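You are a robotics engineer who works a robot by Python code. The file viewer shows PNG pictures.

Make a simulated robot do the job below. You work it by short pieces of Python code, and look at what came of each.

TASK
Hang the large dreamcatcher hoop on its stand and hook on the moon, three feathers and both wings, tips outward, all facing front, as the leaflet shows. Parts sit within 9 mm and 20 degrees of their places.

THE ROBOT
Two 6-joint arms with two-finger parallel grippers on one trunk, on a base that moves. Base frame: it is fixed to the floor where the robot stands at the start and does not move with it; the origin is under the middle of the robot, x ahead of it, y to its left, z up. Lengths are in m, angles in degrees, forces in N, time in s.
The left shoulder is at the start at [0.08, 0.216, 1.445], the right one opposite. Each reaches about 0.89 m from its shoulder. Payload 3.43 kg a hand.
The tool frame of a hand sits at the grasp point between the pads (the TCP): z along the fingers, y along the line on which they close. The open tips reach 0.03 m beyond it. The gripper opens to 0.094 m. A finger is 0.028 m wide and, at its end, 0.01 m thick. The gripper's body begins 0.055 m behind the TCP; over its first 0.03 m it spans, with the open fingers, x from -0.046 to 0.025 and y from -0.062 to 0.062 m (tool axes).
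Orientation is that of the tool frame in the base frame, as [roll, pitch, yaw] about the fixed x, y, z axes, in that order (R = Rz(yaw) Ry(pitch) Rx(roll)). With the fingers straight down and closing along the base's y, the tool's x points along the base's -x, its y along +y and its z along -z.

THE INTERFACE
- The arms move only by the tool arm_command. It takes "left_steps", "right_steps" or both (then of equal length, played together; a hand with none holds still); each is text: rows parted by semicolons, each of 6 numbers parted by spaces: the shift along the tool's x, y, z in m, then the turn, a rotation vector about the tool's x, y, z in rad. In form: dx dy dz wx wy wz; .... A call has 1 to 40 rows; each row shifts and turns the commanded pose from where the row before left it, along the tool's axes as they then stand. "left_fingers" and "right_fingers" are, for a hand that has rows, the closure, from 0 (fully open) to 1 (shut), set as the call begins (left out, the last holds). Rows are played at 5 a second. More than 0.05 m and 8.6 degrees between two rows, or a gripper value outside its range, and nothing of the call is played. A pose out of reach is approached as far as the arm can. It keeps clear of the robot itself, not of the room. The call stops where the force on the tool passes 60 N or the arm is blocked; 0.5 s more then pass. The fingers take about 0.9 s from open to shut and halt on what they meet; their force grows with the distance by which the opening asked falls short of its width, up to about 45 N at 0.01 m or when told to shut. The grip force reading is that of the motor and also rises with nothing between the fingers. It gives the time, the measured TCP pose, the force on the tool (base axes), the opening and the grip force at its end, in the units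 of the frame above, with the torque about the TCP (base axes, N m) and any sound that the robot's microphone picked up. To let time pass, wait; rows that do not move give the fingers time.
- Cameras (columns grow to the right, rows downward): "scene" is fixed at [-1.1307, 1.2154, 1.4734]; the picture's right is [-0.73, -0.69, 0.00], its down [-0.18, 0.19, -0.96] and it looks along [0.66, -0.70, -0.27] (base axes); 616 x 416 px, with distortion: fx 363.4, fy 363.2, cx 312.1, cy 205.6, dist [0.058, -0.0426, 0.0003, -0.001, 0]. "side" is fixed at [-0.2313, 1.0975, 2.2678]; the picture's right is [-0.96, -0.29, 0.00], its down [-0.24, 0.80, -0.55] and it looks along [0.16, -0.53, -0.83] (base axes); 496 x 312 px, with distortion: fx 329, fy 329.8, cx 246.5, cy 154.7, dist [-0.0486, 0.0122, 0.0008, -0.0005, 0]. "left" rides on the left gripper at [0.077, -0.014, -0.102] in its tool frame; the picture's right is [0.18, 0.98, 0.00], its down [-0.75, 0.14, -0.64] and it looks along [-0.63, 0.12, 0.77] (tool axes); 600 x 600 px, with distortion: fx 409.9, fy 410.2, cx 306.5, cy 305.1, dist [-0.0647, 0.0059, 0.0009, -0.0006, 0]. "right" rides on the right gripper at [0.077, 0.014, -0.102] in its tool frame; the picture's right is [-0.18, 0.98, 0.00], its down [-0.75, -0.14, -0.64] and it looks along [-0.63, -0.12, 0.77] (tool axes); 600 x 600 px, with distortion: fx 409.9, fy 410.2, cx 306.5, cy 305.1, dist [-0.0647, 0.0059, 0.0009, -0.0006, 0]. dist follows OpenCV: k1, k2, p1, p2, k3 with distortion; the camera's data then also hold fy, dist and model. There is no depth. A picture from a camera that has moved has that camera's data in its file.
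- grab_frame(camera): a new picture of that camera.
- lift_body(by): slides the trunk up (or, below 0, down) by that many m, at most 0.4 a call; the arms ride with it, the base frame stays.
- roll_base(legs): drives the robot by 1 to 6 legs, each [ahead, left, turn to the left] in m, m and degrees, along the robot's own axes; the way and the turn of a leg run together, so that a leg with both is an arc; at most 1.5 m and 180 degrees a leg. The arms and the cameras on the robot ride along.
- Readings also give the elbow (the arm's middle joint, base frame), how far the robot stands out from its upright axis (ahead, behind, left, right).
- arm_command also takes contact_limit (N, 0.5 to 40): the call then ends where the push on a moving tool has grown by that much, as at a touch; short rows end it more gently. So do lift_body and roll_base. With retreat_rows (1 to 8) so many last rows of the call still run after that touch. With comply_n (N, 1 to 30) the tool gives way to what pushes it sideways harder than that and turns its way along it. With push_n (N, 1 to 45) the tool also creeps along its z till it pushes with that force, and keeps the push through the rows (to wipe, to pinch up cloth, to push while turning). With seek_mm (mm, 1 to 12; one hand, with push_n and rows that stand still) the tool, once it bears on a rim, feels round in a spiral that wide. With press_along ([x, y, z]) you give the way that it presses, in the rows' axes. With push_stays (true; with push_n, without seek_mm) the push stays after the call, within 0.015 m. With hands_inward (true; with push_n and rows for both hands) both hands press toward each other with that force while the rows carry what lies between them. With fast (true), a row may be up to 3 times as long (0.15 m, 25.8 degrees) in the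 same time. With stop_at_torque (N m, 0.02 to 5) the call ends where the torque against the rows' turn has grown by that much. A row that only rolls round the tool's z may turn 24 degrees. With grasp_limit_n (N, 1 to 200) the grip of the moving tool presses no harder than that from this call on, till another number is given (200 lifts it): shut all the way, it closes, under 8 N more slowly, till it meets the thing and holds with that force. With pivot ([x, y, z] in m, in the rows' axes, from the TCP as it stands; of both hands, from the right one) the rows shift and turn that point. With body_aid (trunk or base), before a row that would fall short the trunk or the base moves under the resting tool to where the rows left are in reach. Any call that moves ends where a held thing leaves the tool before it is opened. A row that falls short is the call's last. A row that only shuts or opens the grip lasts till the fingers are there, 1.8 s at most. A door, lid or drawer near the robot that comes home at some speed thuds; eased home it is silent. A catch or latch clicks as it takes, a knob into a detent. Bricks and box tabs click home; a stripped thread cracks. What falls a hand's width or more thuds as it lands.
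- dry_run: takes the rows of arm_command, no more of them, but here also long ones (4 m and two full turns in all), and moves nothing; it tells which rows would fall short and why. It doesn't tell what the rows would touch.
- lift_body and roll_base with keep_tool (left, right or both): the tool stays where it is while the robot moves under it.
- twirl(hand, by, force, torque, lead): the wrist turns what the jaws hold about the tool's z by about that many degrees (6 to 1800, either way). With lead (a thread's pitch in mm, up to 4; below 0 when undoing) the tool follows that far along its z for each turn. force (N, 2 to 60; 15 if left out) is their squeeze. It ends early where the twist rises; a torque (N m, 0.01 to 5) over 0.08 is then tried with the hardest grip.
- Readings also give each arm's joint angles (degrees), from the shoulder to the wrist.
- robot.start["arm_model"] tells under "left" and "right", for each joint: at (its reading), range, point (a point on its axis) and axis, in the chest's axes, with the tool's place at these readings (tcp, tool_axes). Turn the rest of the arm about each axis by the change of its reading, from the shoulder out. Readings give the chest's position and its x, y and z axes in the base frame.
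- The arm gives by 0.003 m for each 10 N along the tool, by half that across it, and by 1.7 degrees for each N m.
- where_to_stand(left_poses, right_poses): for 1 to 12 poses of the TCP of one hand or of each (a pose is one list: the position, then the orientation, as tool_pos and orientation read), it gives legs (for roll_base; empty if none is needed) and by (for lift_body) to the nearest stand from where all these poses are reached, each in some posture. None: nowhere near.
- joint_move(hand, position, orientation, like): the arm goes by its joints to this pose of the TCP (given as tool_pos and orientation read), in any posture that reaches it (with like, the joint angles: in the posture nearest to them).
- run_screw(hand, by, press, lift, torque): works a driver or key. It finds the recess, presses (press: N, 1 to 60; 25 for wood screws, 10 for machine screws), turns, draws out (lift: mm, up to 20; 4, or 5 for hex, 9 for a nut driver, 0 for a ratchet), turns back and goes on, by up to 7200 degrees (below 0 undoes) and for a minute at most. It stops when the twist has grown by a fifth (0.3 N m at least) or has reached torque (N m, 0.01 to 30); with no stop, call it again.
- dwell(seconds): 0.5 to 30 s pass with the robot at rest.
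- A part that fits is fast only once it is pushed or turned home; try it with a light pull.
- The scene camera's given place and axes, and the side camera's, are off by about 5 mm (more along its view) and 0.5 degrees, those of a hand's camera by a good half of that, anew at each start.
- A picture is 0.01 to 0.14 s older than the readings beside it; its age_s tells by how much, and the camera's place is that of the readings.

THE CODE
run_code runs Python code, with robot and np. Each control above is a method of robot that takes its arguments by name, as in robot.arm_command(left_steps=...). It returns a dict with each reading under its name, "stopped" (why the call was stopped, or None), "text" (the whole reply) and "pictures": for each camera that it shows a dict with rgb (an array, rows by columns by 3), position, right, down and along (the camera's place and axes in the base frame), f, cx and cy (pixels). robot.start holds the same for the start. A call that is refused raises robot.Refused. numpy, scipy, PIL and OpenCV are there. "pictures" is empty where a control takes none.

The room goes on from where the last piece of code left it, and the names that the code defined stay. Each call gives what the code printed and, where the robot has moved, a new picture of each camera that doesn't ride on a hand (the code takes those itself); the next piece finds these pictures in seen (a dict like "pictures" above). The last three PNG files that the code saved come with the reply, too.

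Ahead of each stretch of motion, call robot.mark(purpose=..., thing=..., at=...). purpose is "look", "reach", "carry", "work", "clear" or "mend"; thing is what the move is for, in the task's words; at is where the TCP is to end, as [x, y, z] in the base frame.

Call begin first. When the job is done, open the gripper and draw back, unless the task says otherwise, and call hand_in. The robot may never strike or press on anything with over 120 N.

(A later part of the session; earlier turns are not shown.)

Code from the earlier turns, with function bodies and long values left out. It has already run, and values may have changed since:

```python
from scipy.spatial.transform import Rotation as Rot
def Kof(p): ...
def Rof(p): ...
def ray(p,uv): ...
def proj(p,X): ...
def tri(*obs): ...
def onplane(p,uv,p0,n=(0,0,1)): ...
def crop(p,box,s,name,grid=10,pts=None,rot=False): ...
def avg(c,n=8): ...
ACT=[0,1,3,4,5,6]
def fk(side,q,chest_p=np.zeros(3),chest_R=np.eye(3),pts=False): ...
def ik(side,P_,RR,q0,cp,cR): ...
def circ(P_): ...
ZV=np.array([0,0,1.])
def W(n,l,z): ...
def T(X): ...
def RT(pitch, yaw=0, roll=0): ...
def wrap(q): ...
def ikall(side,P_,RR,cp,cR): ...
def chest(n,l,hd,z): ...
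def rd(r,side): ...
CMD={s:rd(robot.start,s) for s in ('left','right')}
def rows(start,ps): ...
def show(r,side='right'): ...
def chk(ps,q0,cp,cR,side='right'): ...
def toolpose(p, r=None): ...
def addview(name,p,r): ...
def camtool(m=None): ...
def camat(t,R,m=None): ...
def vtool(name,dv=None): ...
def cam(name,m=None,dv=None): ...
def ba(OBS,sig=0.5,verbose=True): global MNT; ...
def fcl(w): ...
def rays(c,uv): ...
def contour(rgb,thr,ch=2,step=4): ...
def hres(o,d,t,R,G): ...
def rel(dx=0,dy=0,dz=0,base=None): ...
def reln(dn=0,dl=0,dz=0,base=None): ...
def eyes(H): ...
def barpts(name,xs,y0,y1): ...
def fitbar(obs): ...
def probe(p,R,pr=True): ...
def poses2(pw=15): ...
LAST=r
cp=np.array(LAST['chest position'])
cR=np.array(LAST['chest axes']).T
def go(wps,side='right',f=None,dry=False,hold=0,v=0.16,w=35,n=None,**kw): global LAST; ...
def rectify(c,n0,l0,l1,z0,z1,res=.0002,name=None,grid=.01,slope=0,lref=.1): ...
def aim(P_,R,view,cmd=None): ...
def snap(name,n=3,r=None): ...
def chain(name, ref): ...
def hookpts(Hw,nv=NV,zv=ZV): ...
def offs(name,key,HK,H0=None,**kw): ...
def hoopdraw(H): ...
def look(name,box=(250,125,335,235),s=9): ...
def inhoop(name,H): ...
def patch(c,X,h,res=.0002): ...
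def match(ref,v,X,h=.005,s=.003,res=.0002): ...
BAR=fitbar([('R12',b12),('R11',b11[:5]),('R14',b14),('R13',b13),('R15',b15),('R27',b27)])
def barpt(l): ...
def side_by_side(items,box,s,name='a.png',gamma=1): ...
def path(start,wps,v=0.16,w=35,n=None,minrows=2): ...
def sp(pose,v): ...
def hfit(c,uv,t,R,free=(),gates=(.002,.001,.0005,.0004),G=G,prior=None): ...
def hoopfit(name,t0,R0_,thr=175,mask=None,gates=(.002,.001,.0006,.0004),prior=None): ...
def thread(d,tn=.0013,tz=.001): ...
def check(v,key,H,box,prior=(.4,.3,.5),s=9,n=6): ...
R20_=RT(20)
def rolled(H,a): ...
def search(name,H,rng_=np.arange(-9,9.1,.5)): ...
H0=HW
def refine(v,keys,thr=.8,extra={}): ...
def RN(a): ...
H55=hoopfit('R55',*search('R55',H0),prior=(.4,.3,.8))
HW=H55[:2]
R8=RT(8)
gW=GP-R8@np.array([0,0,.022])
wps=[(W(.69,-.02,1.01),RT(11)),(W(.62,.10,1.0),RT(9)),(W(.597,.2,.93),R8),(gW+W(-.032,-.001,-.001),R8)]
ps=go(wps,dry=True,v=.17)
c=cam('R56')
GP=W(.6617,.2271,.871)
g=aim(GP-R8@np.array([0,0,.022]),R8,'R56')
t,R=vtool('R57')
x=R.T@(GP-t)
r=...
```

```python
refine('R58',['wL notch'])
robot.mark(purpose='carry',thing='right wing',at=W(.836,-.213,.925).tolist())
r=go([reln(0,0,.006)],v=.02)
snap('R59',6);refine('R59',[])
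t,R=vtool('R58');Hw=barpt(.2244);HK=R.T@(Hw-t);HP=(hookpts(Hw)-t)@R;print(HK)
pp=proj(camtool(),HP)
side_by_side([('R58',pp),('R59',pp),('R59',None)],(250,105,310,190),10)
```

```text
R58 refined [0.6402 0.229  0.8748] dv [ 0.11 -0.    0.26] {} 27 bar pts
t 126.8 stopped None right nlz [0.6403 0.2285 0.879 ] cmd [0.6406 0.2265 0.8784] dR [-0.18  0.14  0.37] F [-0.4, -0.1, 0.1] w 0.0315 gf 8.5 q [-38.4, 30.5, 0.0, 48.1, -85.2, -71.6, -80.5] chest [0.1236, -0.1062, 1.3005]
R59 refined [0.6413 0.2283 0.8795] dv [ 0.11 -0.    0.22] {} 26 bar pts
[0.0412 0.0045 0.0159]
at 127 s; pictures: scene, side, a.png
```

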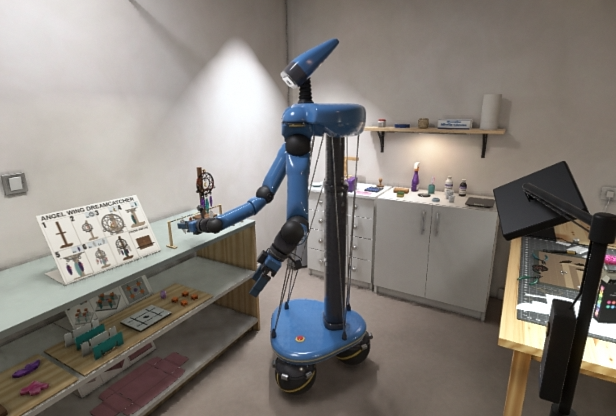

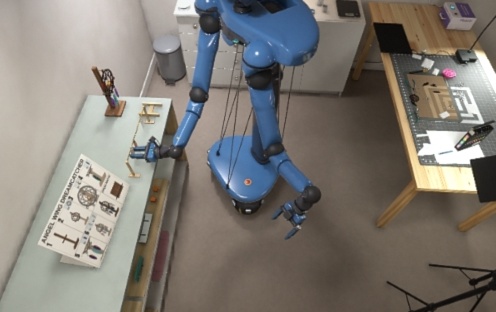

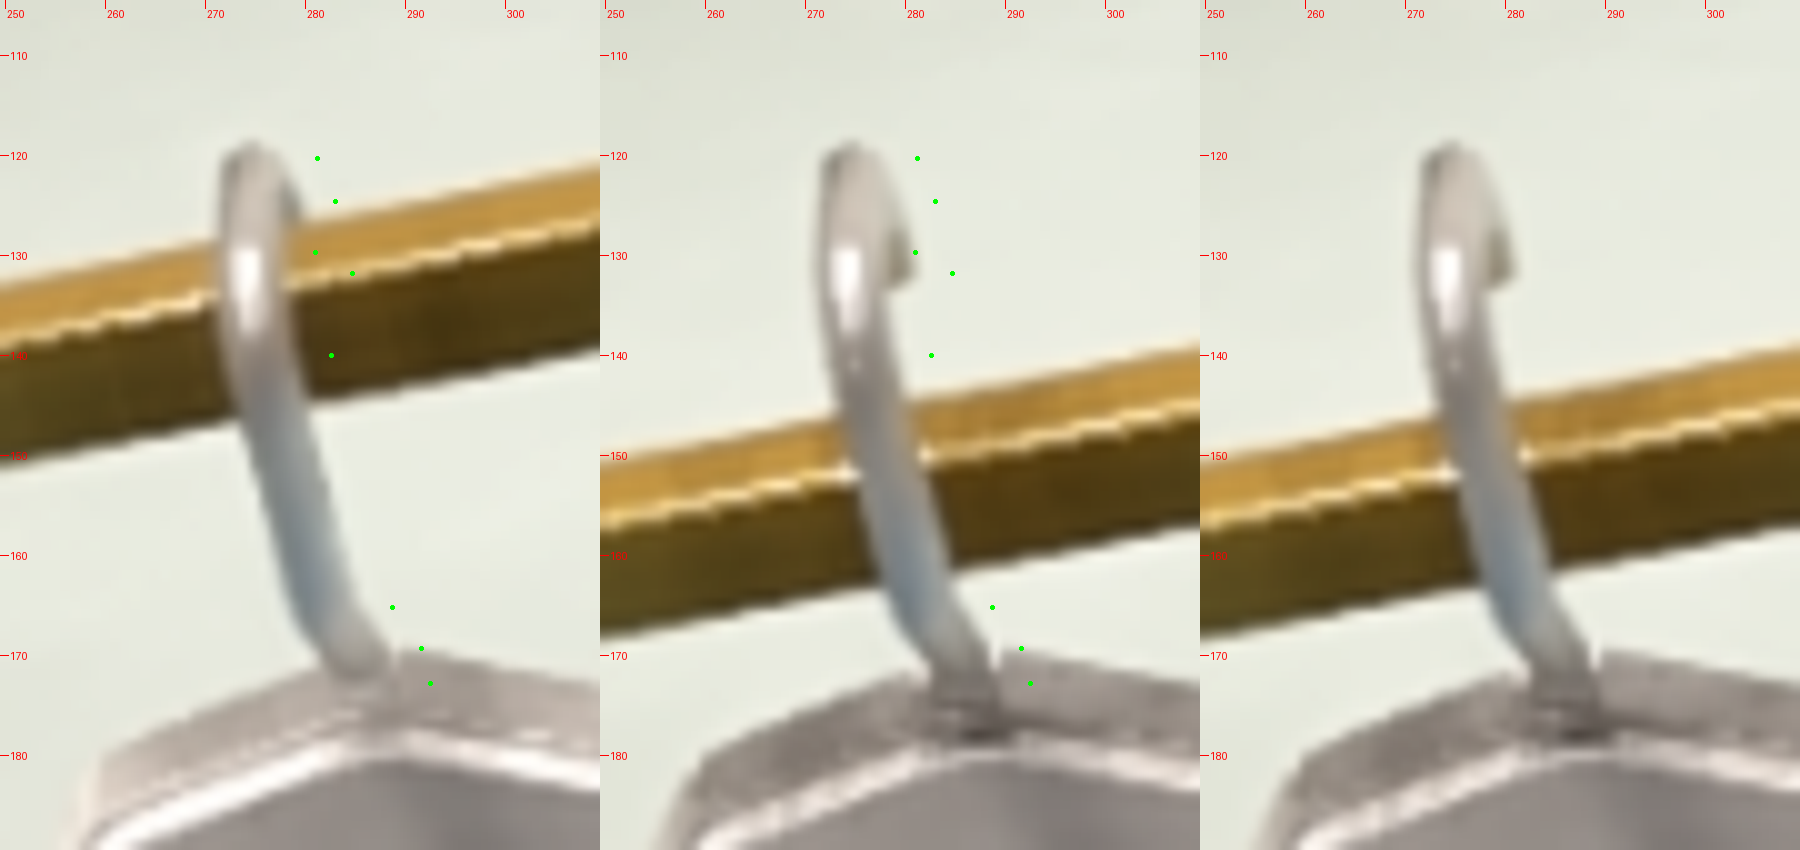

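```python
Hw=barpt(.2262)+W(-.0002,0,0);HK=R.T@(Hw-t);HP=(hookpts(Hw)-t)@R;print(HK,proj(camtool(),HP)[[3,5]])
def gaps(Rp,key,nb_,H,sgn,wd,dz):
    E=eyes(H);tp=E[key]+W(0,0,-dz)-Rp@HK
    xs=np.linspace(-.014,.014,15);pts=np.array([T(tp+Rp@[x,sgn*(wd/2+.0105),.02]) for x in xs])[:,1:]
    e=T(E[nb_])[1:];g1=np.linalg.norm(pts-e,axis=1).min()-.00835
    g2=np.linalg.norm(pts-T(H[0])[1:],axis=1).min()-.0701
    below=e[1]-.007-pts[:,1];hw=np.interp(below,[.012,.022,.032,.04,.05,.065,.082],[.005,.008,.0102,.0105,.010,.007,0],left=0,right=0)
    m=hw>0;g3=(np.abs(pts[m,0]-e[0])-hw[m]).min() if m.any() else np.nan
    return np.round(np.array([g1,g2,g3])*1e3,1)
def RZ(a): return Rot.from_rotvec(ZV*np.radians(a)).as_matrix()
for a in (-9,-12,-15):
    Rp=RZ(-3)@RN(a)@R8;print(a,gaps(Rp,'e1','e2',HW,-1,.0315,.001),gaps(Rp,'e1','e2',HW,-1,.037,.007))
Rp=RZ(-3)@RN(-12)@R8
E=eyes(HW)['e1'];print(T(E))
pre=aim(E+W(-.025,0,-.001)-Rp@HK,Rp,'R59');print(T(pre[0]))
R_=CMD['right'][1]
wps=[sp(reln(-.012,0,.0007),.025),sp(reln(-.034,-.003,.004),.07),(W(.596,.07,.905),R_),(W(.60,-.10,.92),RN(-5)@R_),(W(.68,-.195,.928),pre[1]),reln(-.035,0,.001,base=pre),sp(pre,.08)]
ps=go(wps,dry=True,v=.16)
print(chk(ps,LAST['right_joint angles'],cp,cR)[::3].round())
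```

```text
[0.0412 0.0027 0.0157] [[276.2089 141.633 ]
 [275.0541 121.8817]]
-9 [ 0.8 12.1  5.8] [ 0.6 16.3  1.5]
-12 [ 2.5 14.1  8.6] [ 2.8 18.3  4.4]
-15 [ 4.4 16.  11.6] [ 5.  20.3  7.2]
[ 0.8579 -0.2065  0.9681]
[ 0.8107 -0.2126  0.9277]
26 rows every row is in reach
[[ -38.   30.   49.  -85.  -71.  -81.    0.]
 [ -40.   29.   51.  -84.  -73.  -82.    0.]
 [ -42.   19.   68.  -82.  -76.  -90.    0.]
 [ -38.    0.   95.  -80.  -73.  -99.    0.]
 [ -32.  -14.  111.  -78.  -68. -104.    0.]
 [ -20.  -25.  121.  -77.  -57. -108.    0.]
 [   6.  -25.  121.  -66.  -35. -125.    0.]
 [  19.  -12.  112.  -48.  -26. -145.    0.]
 [  22.   -4.  104.  -44.  -25. -149.    0.]]
at 127 s; pictures: scene, side
```

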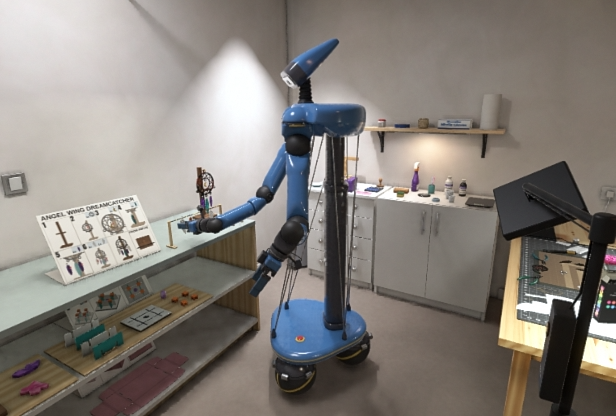

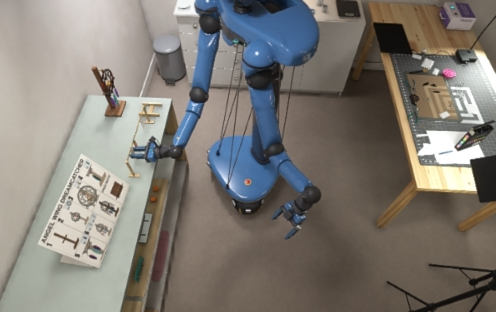

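```python
print(len(wps)); print(T(pre[0]) if isinstance(pre,(tuple,list)) else pre)
robot.mark(purpose='carry',thing='right wing',at=[float(x) for x in pre[0]])
r=go(wps,v=.16)
d,H=check('R60','e1',HW,(230,70,315,190))
print(d,H)
```

```text
7
[ 0.8107 -0.2126  0.9277]
t 132.4 stopped None right nlz [ 0.8103 -0.2121  0.9298] cmd [ 0.8107 -0.2126  0.9277] dR [0.03 0.42 0.12] F [0.3, 0.7, -0.1] w 0.0316 gf 7.7 q [21.9, -3.6, 0.0, 103.7, -43.9, -24.3, -148.9] chest [0.1236, -0.1064, 1.3005]
R60 hoop [ 0.857  -0.1375  1.0044] rot [-0.36  0.53  0.04] sd 0.12 [  0   0   0   0  79 125  43  69  31  51   7  34   0   0 141 146  99]
eyelet [ 0.8569 -0.2062  0.9679] minus hook ref (mm n,l,z) [25.84  1.22  0.28]
[0.0258 0.0012 0.0003] (array([0.8648, 0.0739, 1.0044]), array([[-0.0089,  0.2358,  0.9718],
       [-0.0029, -0.9718,  0.2357],
       [ 1.    , -0.0007,  0.0093]]))
at 132 s; pictures: scene, side, a.png
```

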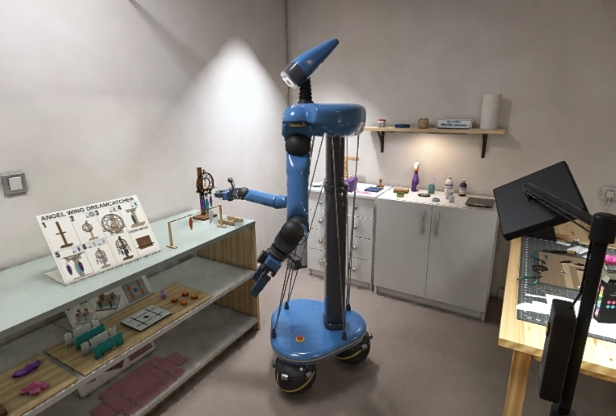

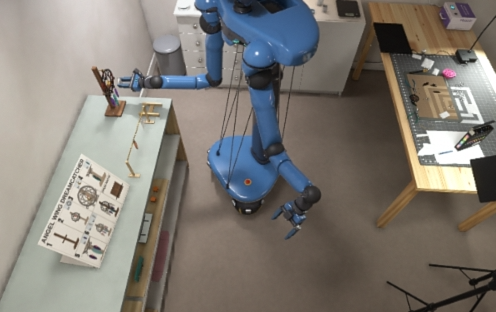

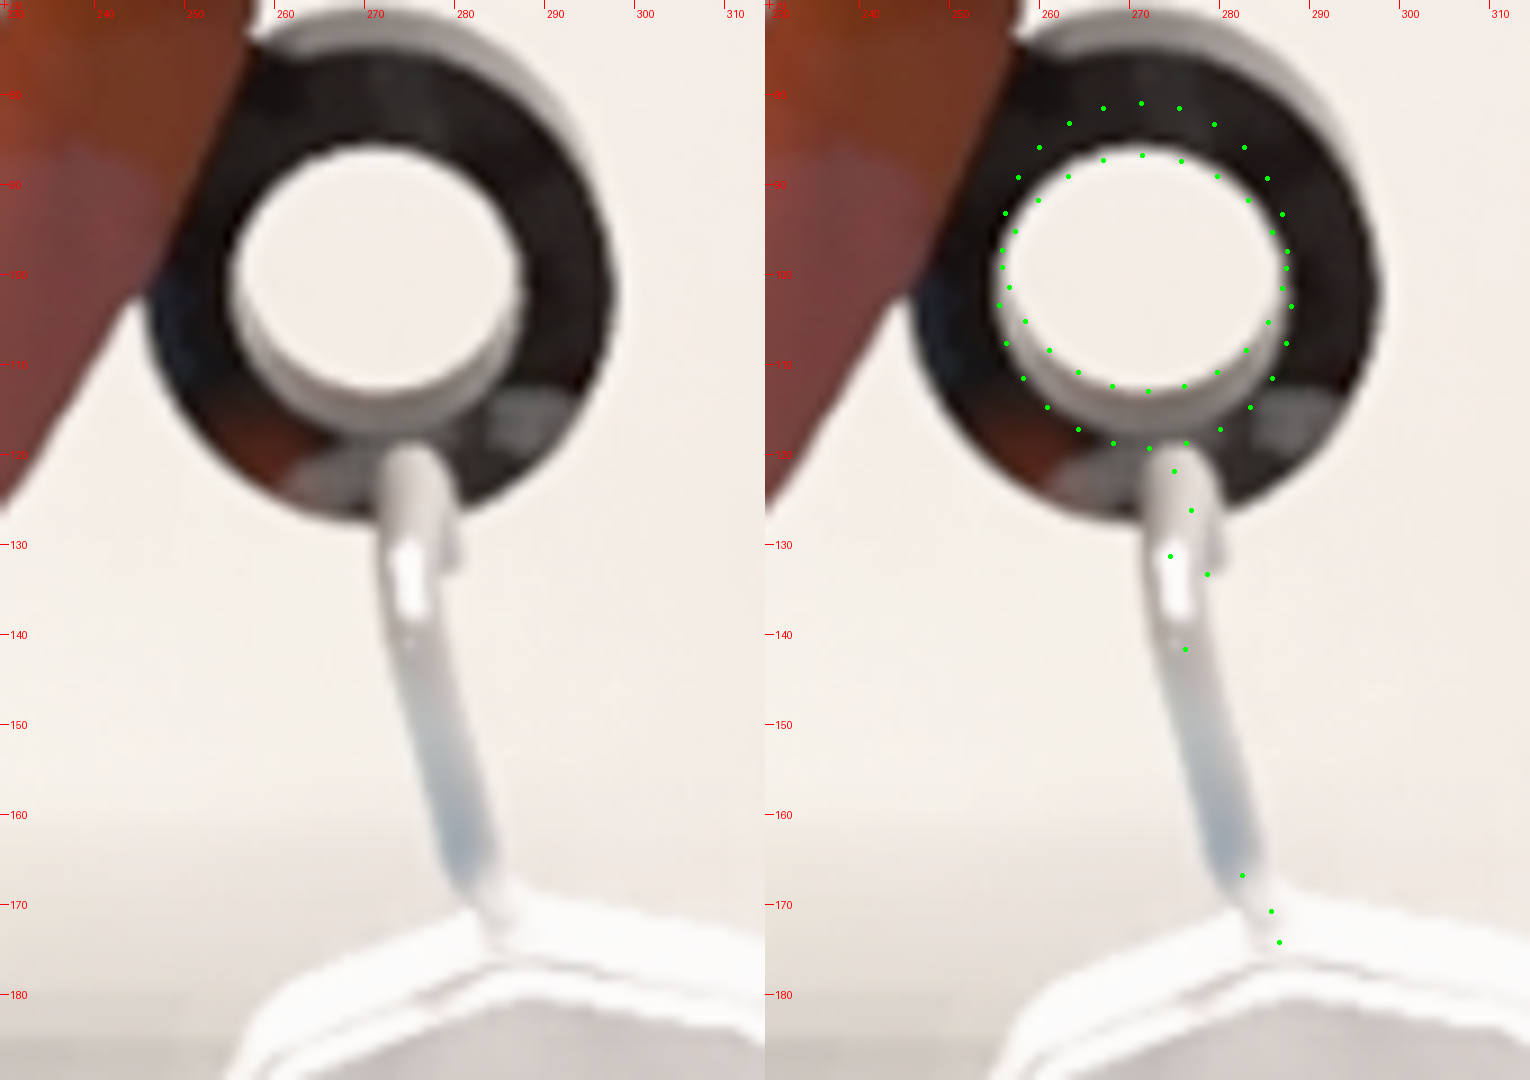

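```python
c=cam('R60')
crop(c,(100,0,500,400),3,'b.png')
```

```text
at 132 s; pictures: b.png
```

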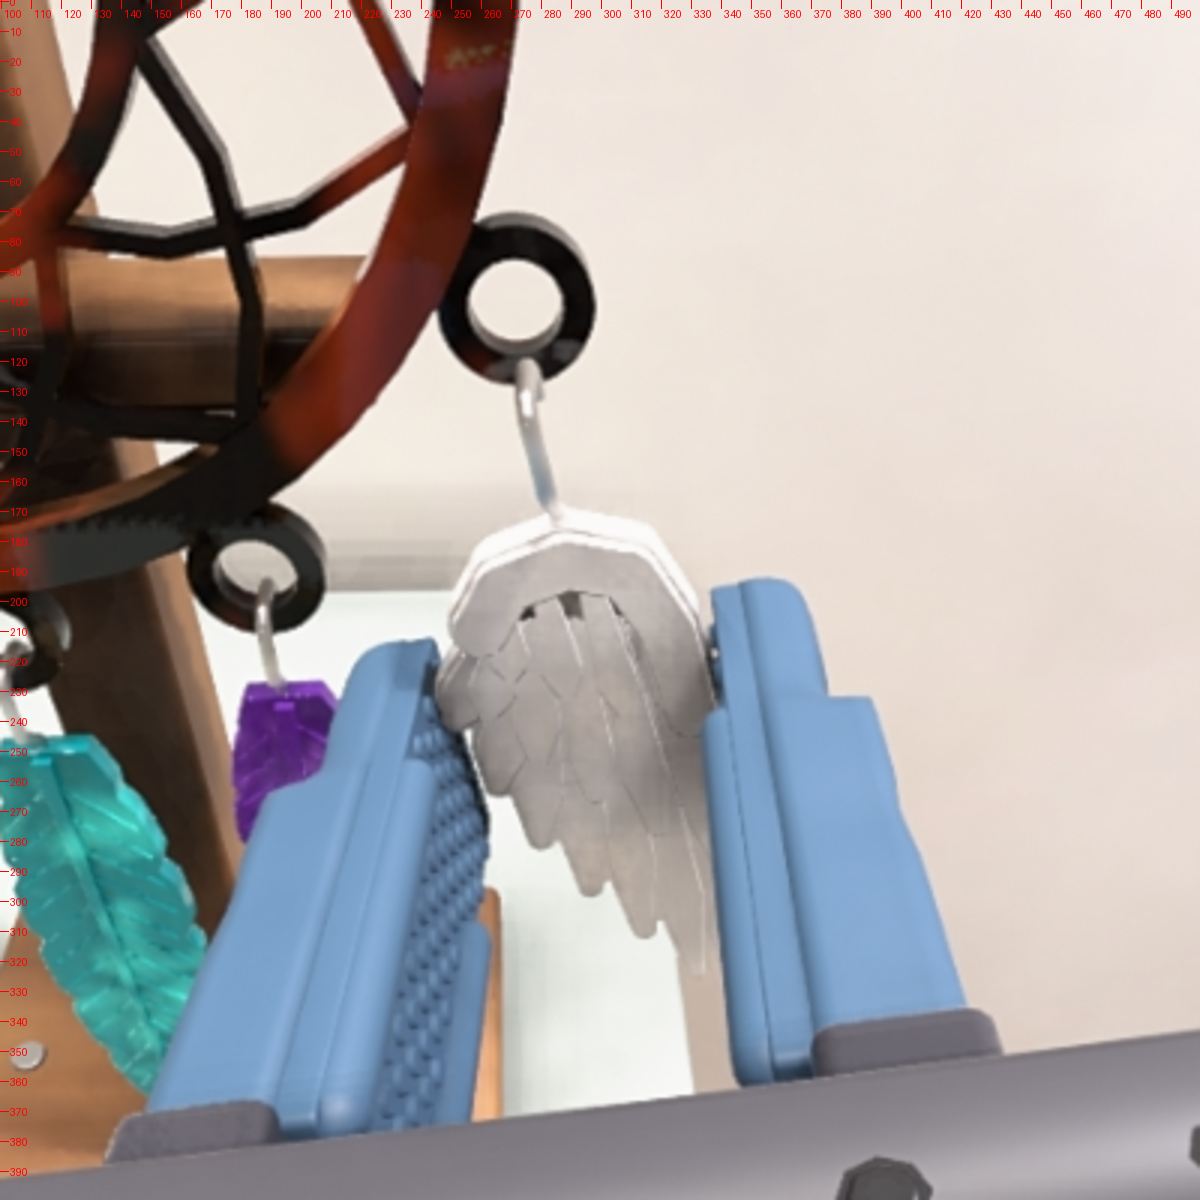

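```python
HW=H
t,R=vtool('R60')
print(gaps(R,'e1','e2',HW,-1,.0315,.001),gaps(R,'e1','e2',HW,-1,.037,.007))
print(gaps(R,'e1','e2',HW,1,.0315,.001),gaps(R,'e1','e2',HW,1,.037,.007))
w=[reln(.009,d[1]-.0003,d[2]-.001),reln(d[0]-.0012,d[1]-.0003,d[2]-.001)]
robot.mark(purpose='carry',thing='right wing',at=[float(x) for x in w[-1][0]])
r=go(w,v=.03,contact_limit=3)
d,H=check('R61','e1',HW,(230,80,315,200))
crop(cam('R61'),(100,0,500,400),3,'b.png')
```

```text
[ 2.7 14.3  8.9] [ 3.1 18.5  4.7]
[54.7 44.1  nan] [56.8 49.3 64.6]
t 134.1 stopped None right nlz [ 0.8345 -0.2115  0.9279] cmd [ 0.8354 -0.2116  0.927 ] dR [0.03 0.37 0.04] F [0.9, 0.3, -0.2] w 0.0316 gf 7.9 q [22.6, 0.2, 0.0, 99.3, -43.4, -23.4, -149.3] chest [0.1238, -0.1063, 1.3005]
R61 hoop [ 0.8581 -0.1376  1.0043] rot [-0.44  0.28  0.04] sd 0.122 [  0   0   0   0  82 142  52  76  32  60   0   0   0   0 167 130  46]
eyelet [ 0.8578 -0.2062  0.9678] minus hook ref (mm n,l,z) [0.91 0.41 1.79]
at 134 s; pictures: scene, side, a.png, b.png
```

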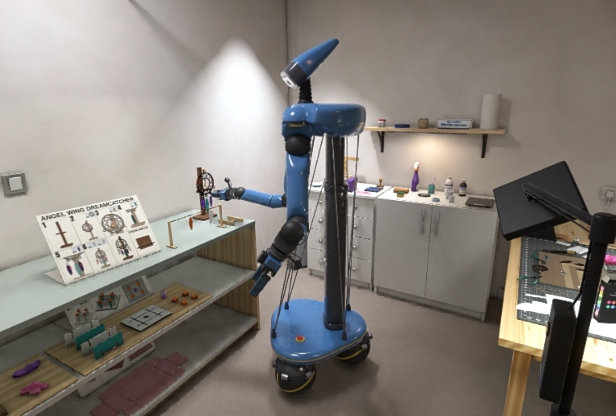

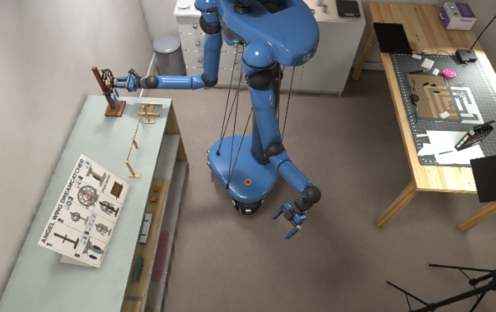

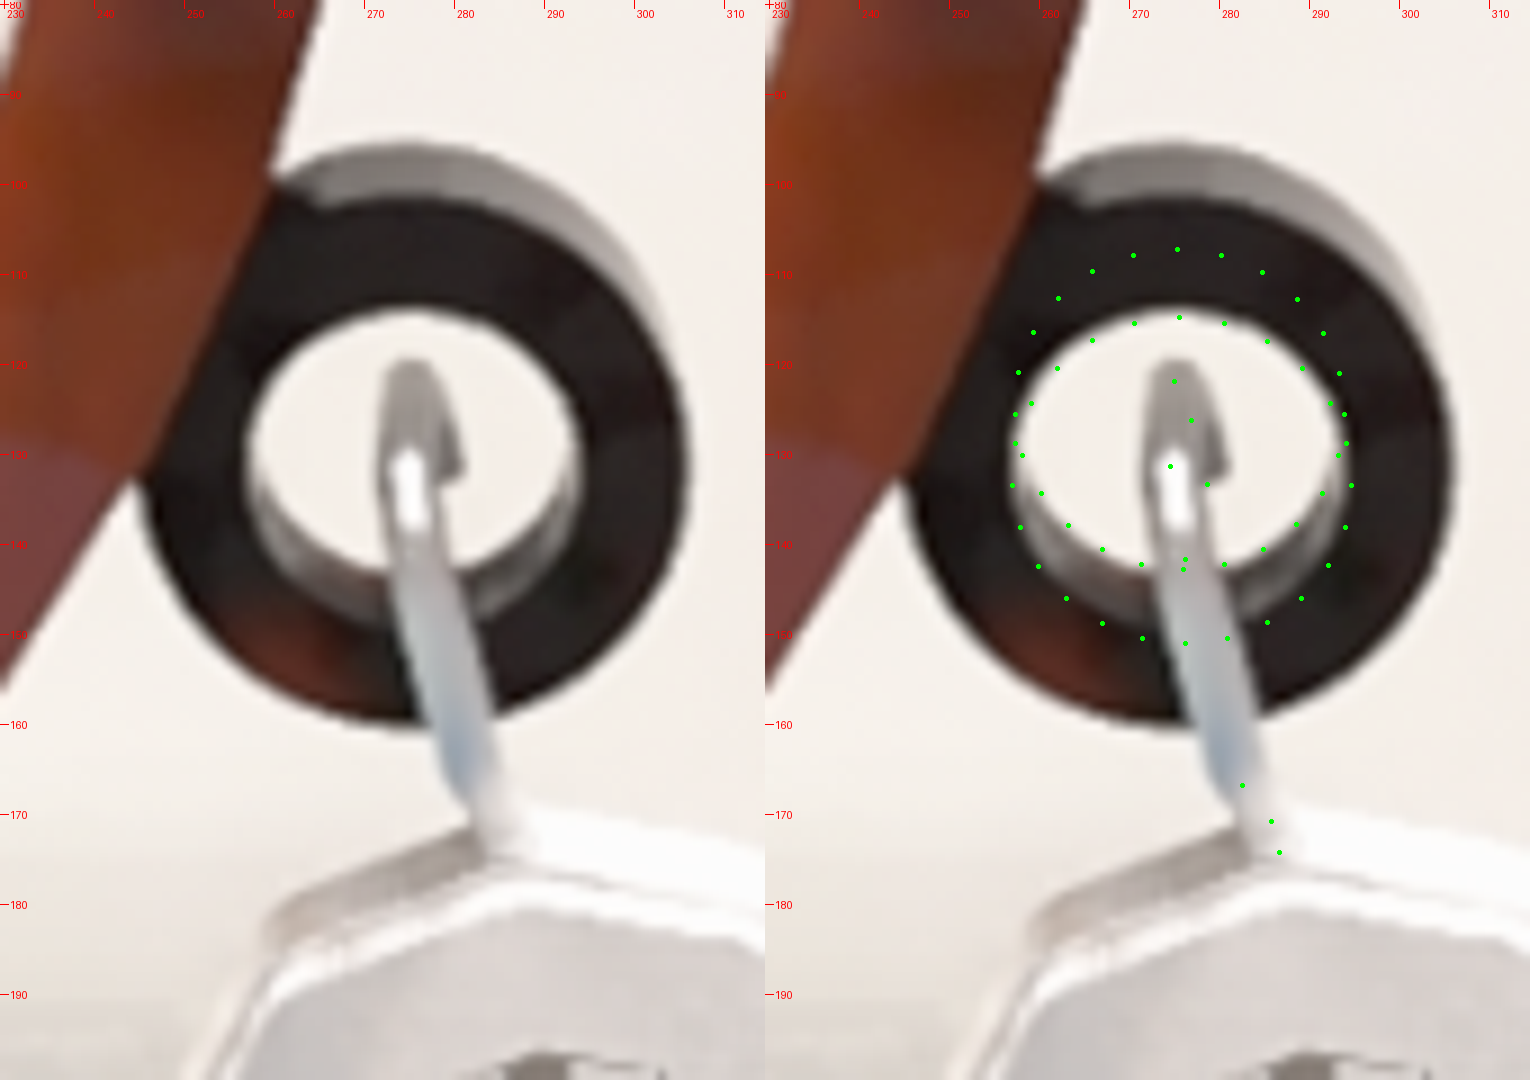

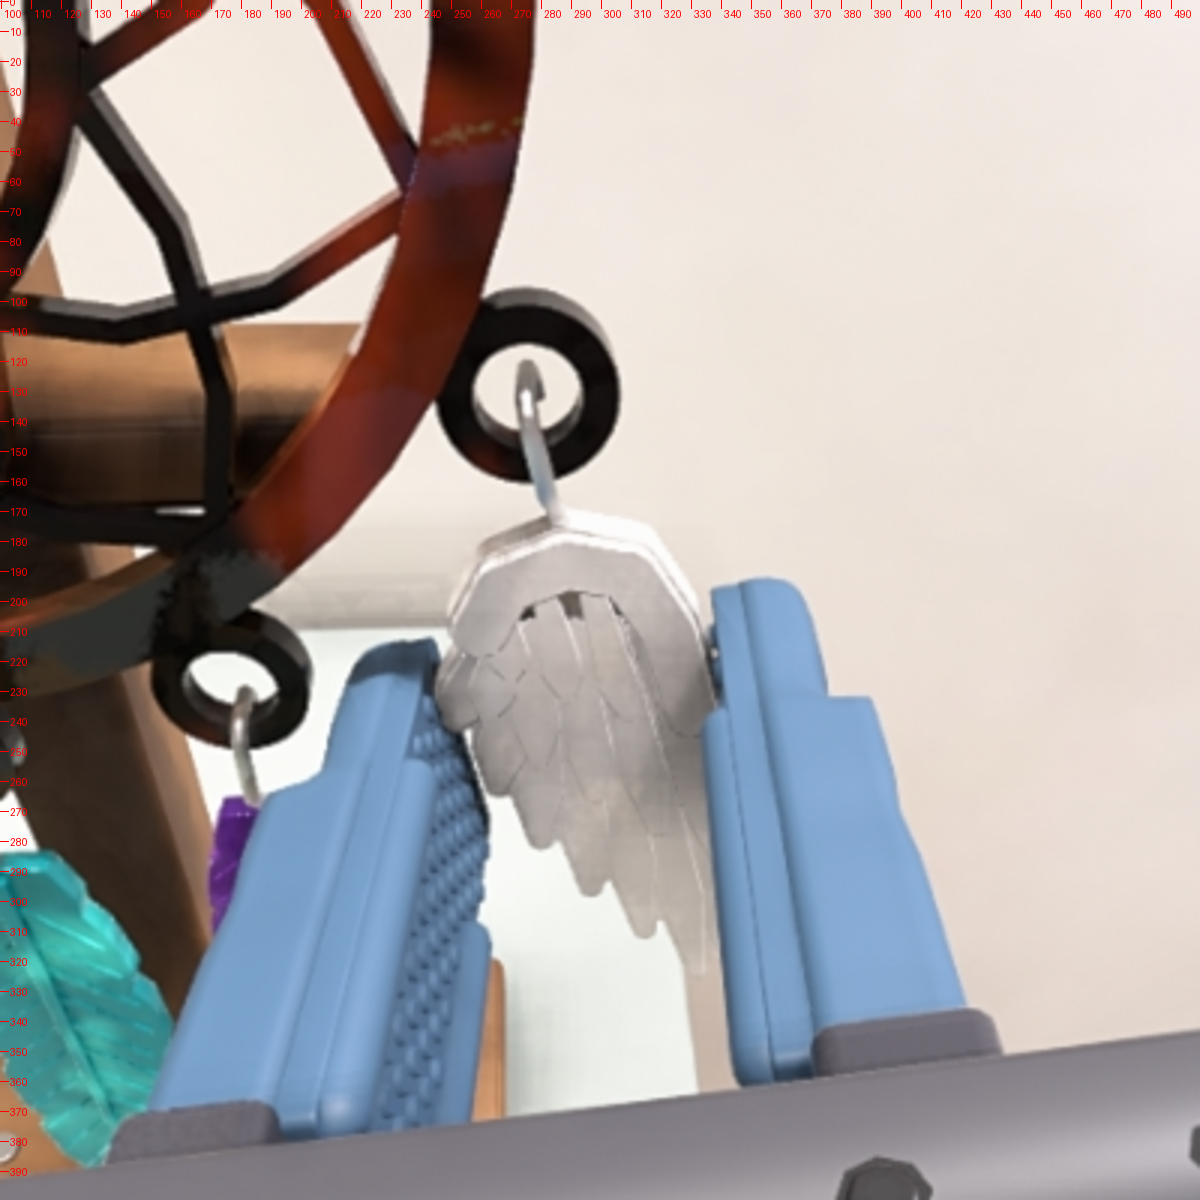

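```python
HW=H
w=[reln(0,0.0,-.0046)]
robot.mark(purpose='carry',thing='right wing',at=[float(x) for x in w[-1][0]])
r=go(w,v=.012,contact_limit=2.0)
d,H=check('R62','e1',HW,(230,70,315,190))
crop(cam('R62'),(100,0,500,400),3,'b.png')
```

```text
t 135.4 stopped None right nlz [ 0.8348 -0.2095  0.9239] cmd [ 0.8354 -0.2116  0.9224] dR [0.03 0.37 0.04] F [-0.6, -0.1, 0.2] w 0.0316 gf 8.1 q [22.6, 0.1, 0.0, 98.8, -44.6, -22.9, -148.0] chest [0.1237, -0.1063, 1.3005]
R62 hoop [ 0.8584 -0.1365  1.0046] rot [-0.4   0.24  0.07] sd 0.12 [  0   0   0   0  90 146  58  78  34  64   0   0   0   0 158 114  56]
eyelet [ 0.8581 -0.2051  0.968 ] minus hook ref (mm n,l,z) [1.82 0.4  5.76]
at 135 s; pictures: scene, side, a.png, b.png
```

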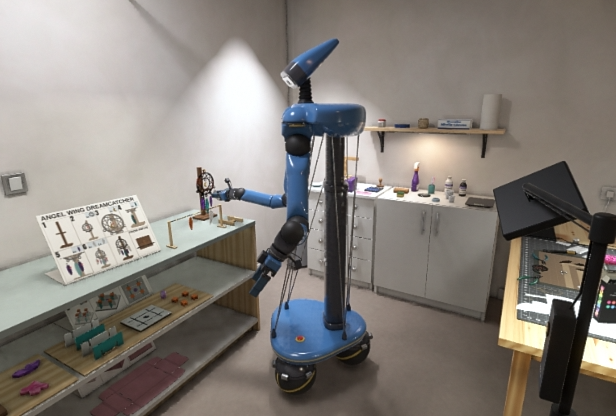

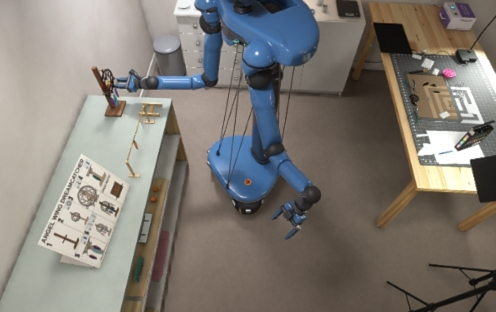

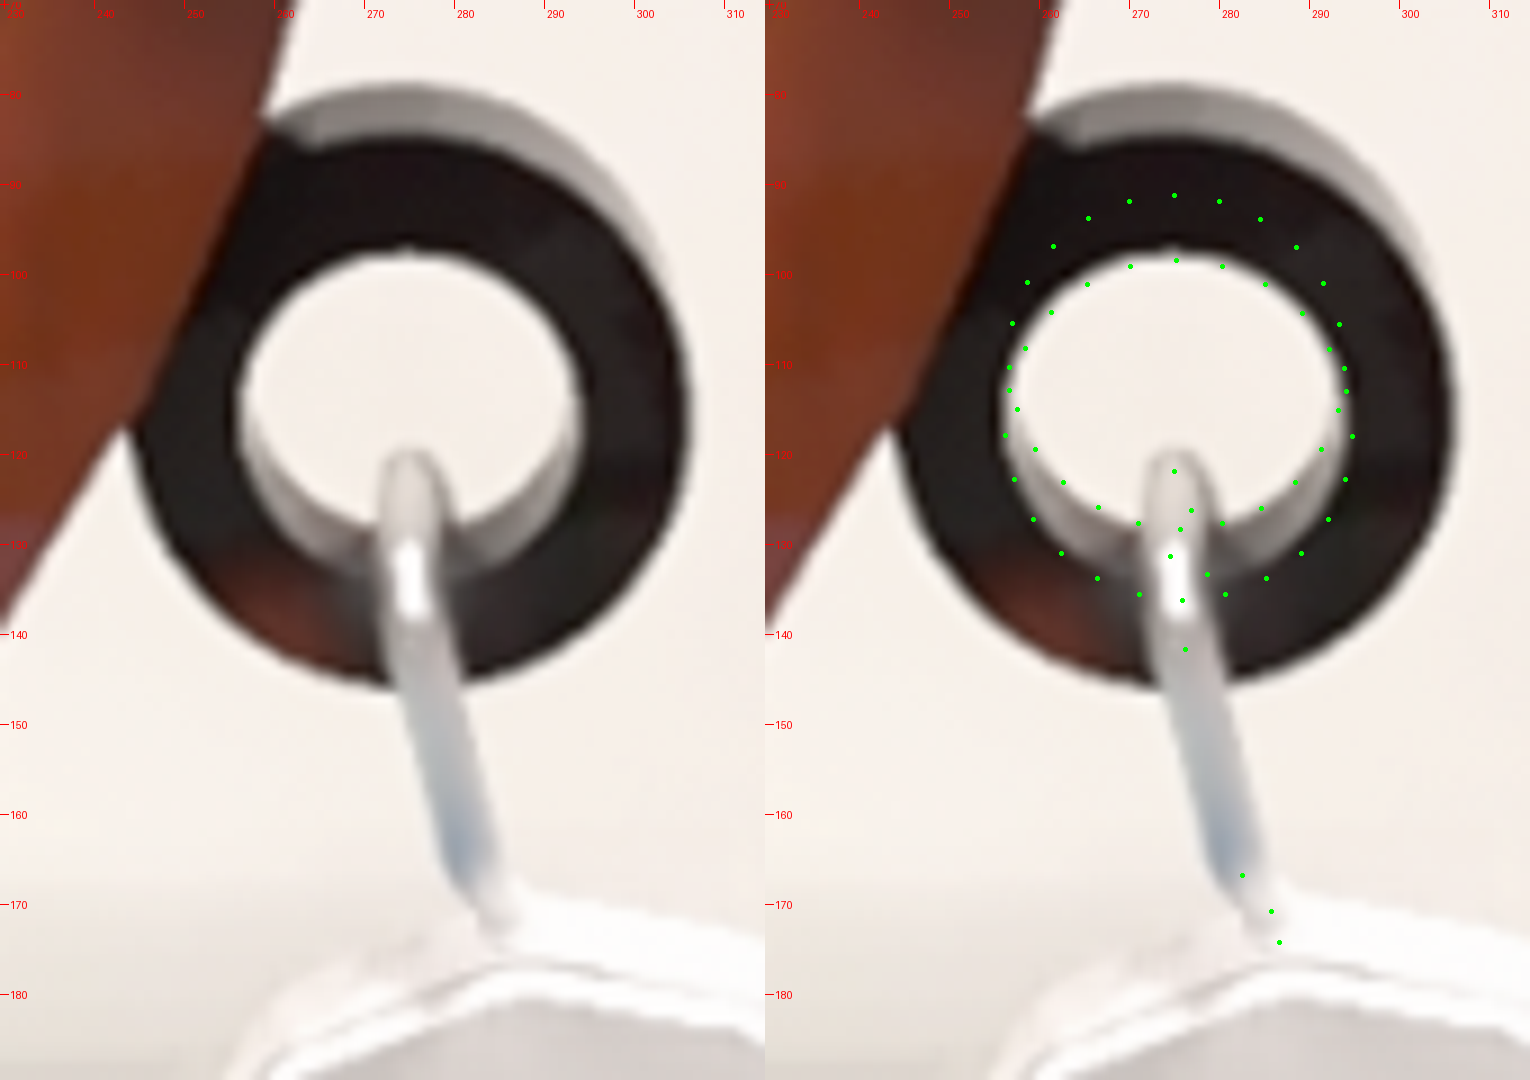

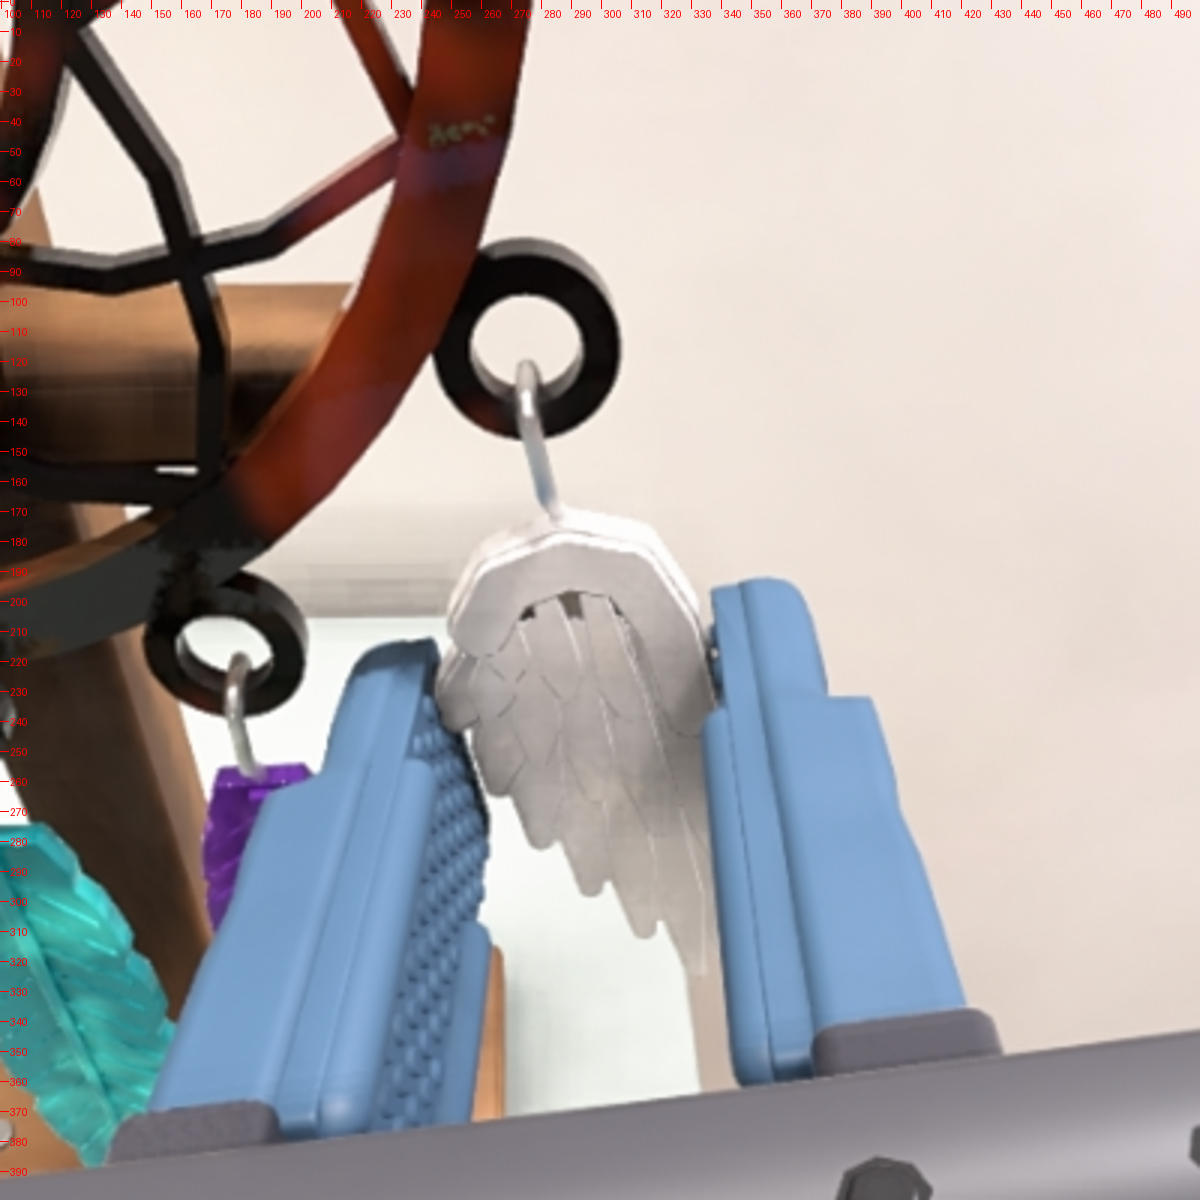

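```python
HW=H
w=[reln(0,0.001,-.0008)]
robot.mark(purpose='clear',thing='right wing',at=[float(x) for x in reln(-.06,.01,0)[0]])
r=go(w,f=fcl(.0316+.0075),n=1)
d,H=check('R63','e1',HW,(210,70,315,210),prior=(.4,.3,.8),s=7)
crop(cam('R63'),(100,0,500,400),3,'b.png')
```

```text
t 136.2 stopped None right nlz [ 0.8358 -0.2112  0.9229] cmd [ 0.8354 -0.2106  0.9216] dR [0.03 0.37 0.04] F [0.7, 0.8, -0.2] w 0.0395 gf 0.0 q [22.5, 0.2, 0.0, 98.3, -45.2, -22.8, -147.4] chest [0.1238, -0.1063, 1.3005]
R63 hoop [ 0.8579 -0.1362  1.0048] rot [0.02 0.09 1.38] sd 0.118 [  0   0   0   0  91 147  47  69  33  88   0   0   0   0 151  95  34]
eyelet [ 0.8579 -0.204   0.9666] minus hook ref (mm n,l,z) [0.96 2.4  5.46]
at 136 s; pictures: scene, side, a.png, b.png
```

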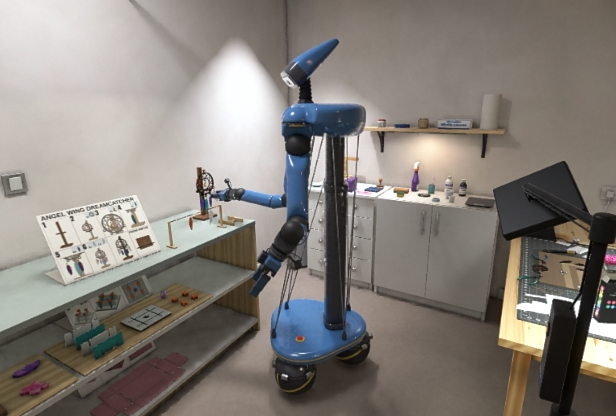

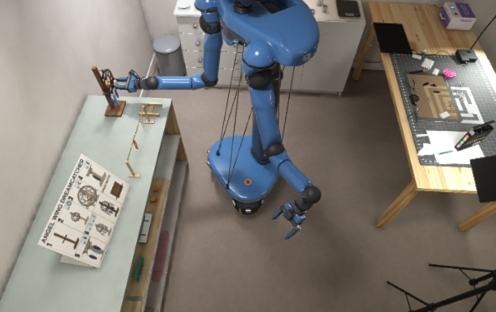

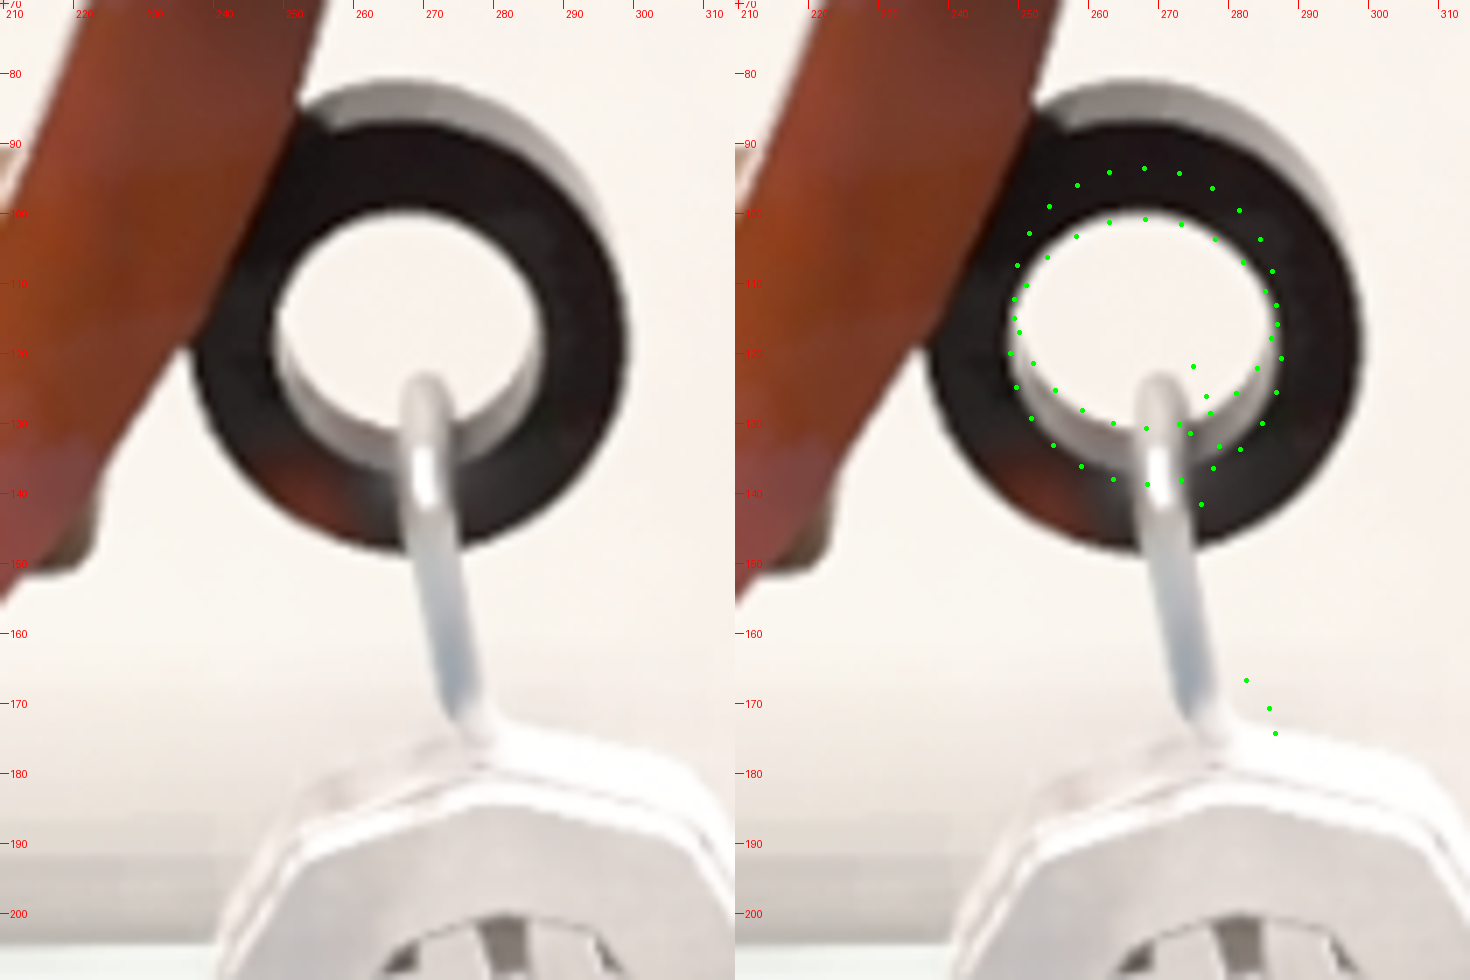

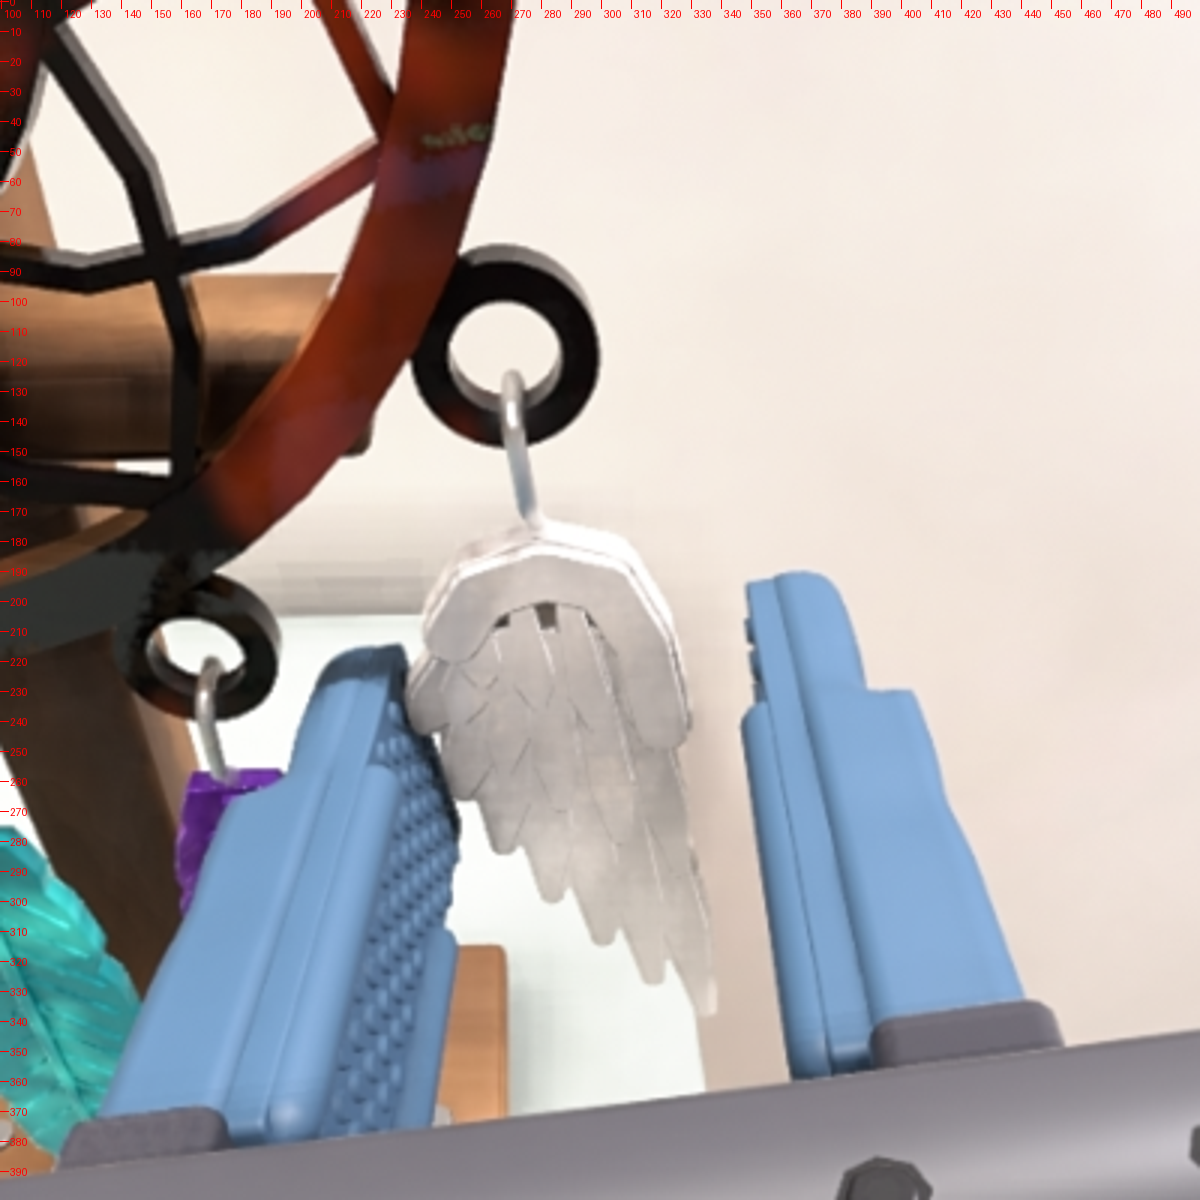

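```python
def axes(R): return np.round(np.array([T(R[:,i]) for i in range(3)]),3).tolist()
print('R8',axes(R8));print('R20',axes(R20_));print('cur',axes(CMD['right'][1]))
for w_ in wps: print(np.round(T(w_[0]),4),axes(w_[1])[2],w_[2:] )
```

```text
R8 [[0.139, -0.0, 0.99], [0.0, -1.0, -0.0], [0.99, 0.0, -0.139]]
R20 [[0.342, 0.0, 0.94], [0.0, -1.0, 0.0], [0.94, -0.0, -0.342]]
cur [[0.152, 0.206, 0.967], [-0.046, -0.976, 0.215], [0.987, -0.077, -0.139]]
[0.6286 0.2265 0.8791] [0.99, 0.002, -0.143] (0.025,)
[0.6066 0.2235 0.8824] [0.99, 0.002, -0.143] (0.07,)
[0.596 0.07  0.905] [0.99, 0.002, -0.143] ()
[ 0.6  -0.1   0.92] [0.99, -0.011, -0.143] ()
[ 0.68  -0.195  0.928] [0.987, -0.077, -0.139] ()
[ 0.7757 -0.2126  0.9287] [0.987, -0.077, -0.139] ()
[ 0.8107 -0.2126  0.9277] [0.987, -0.077, -0.139] (0.08,)
at 136 s; pictures: none, as the robot has not moved
```

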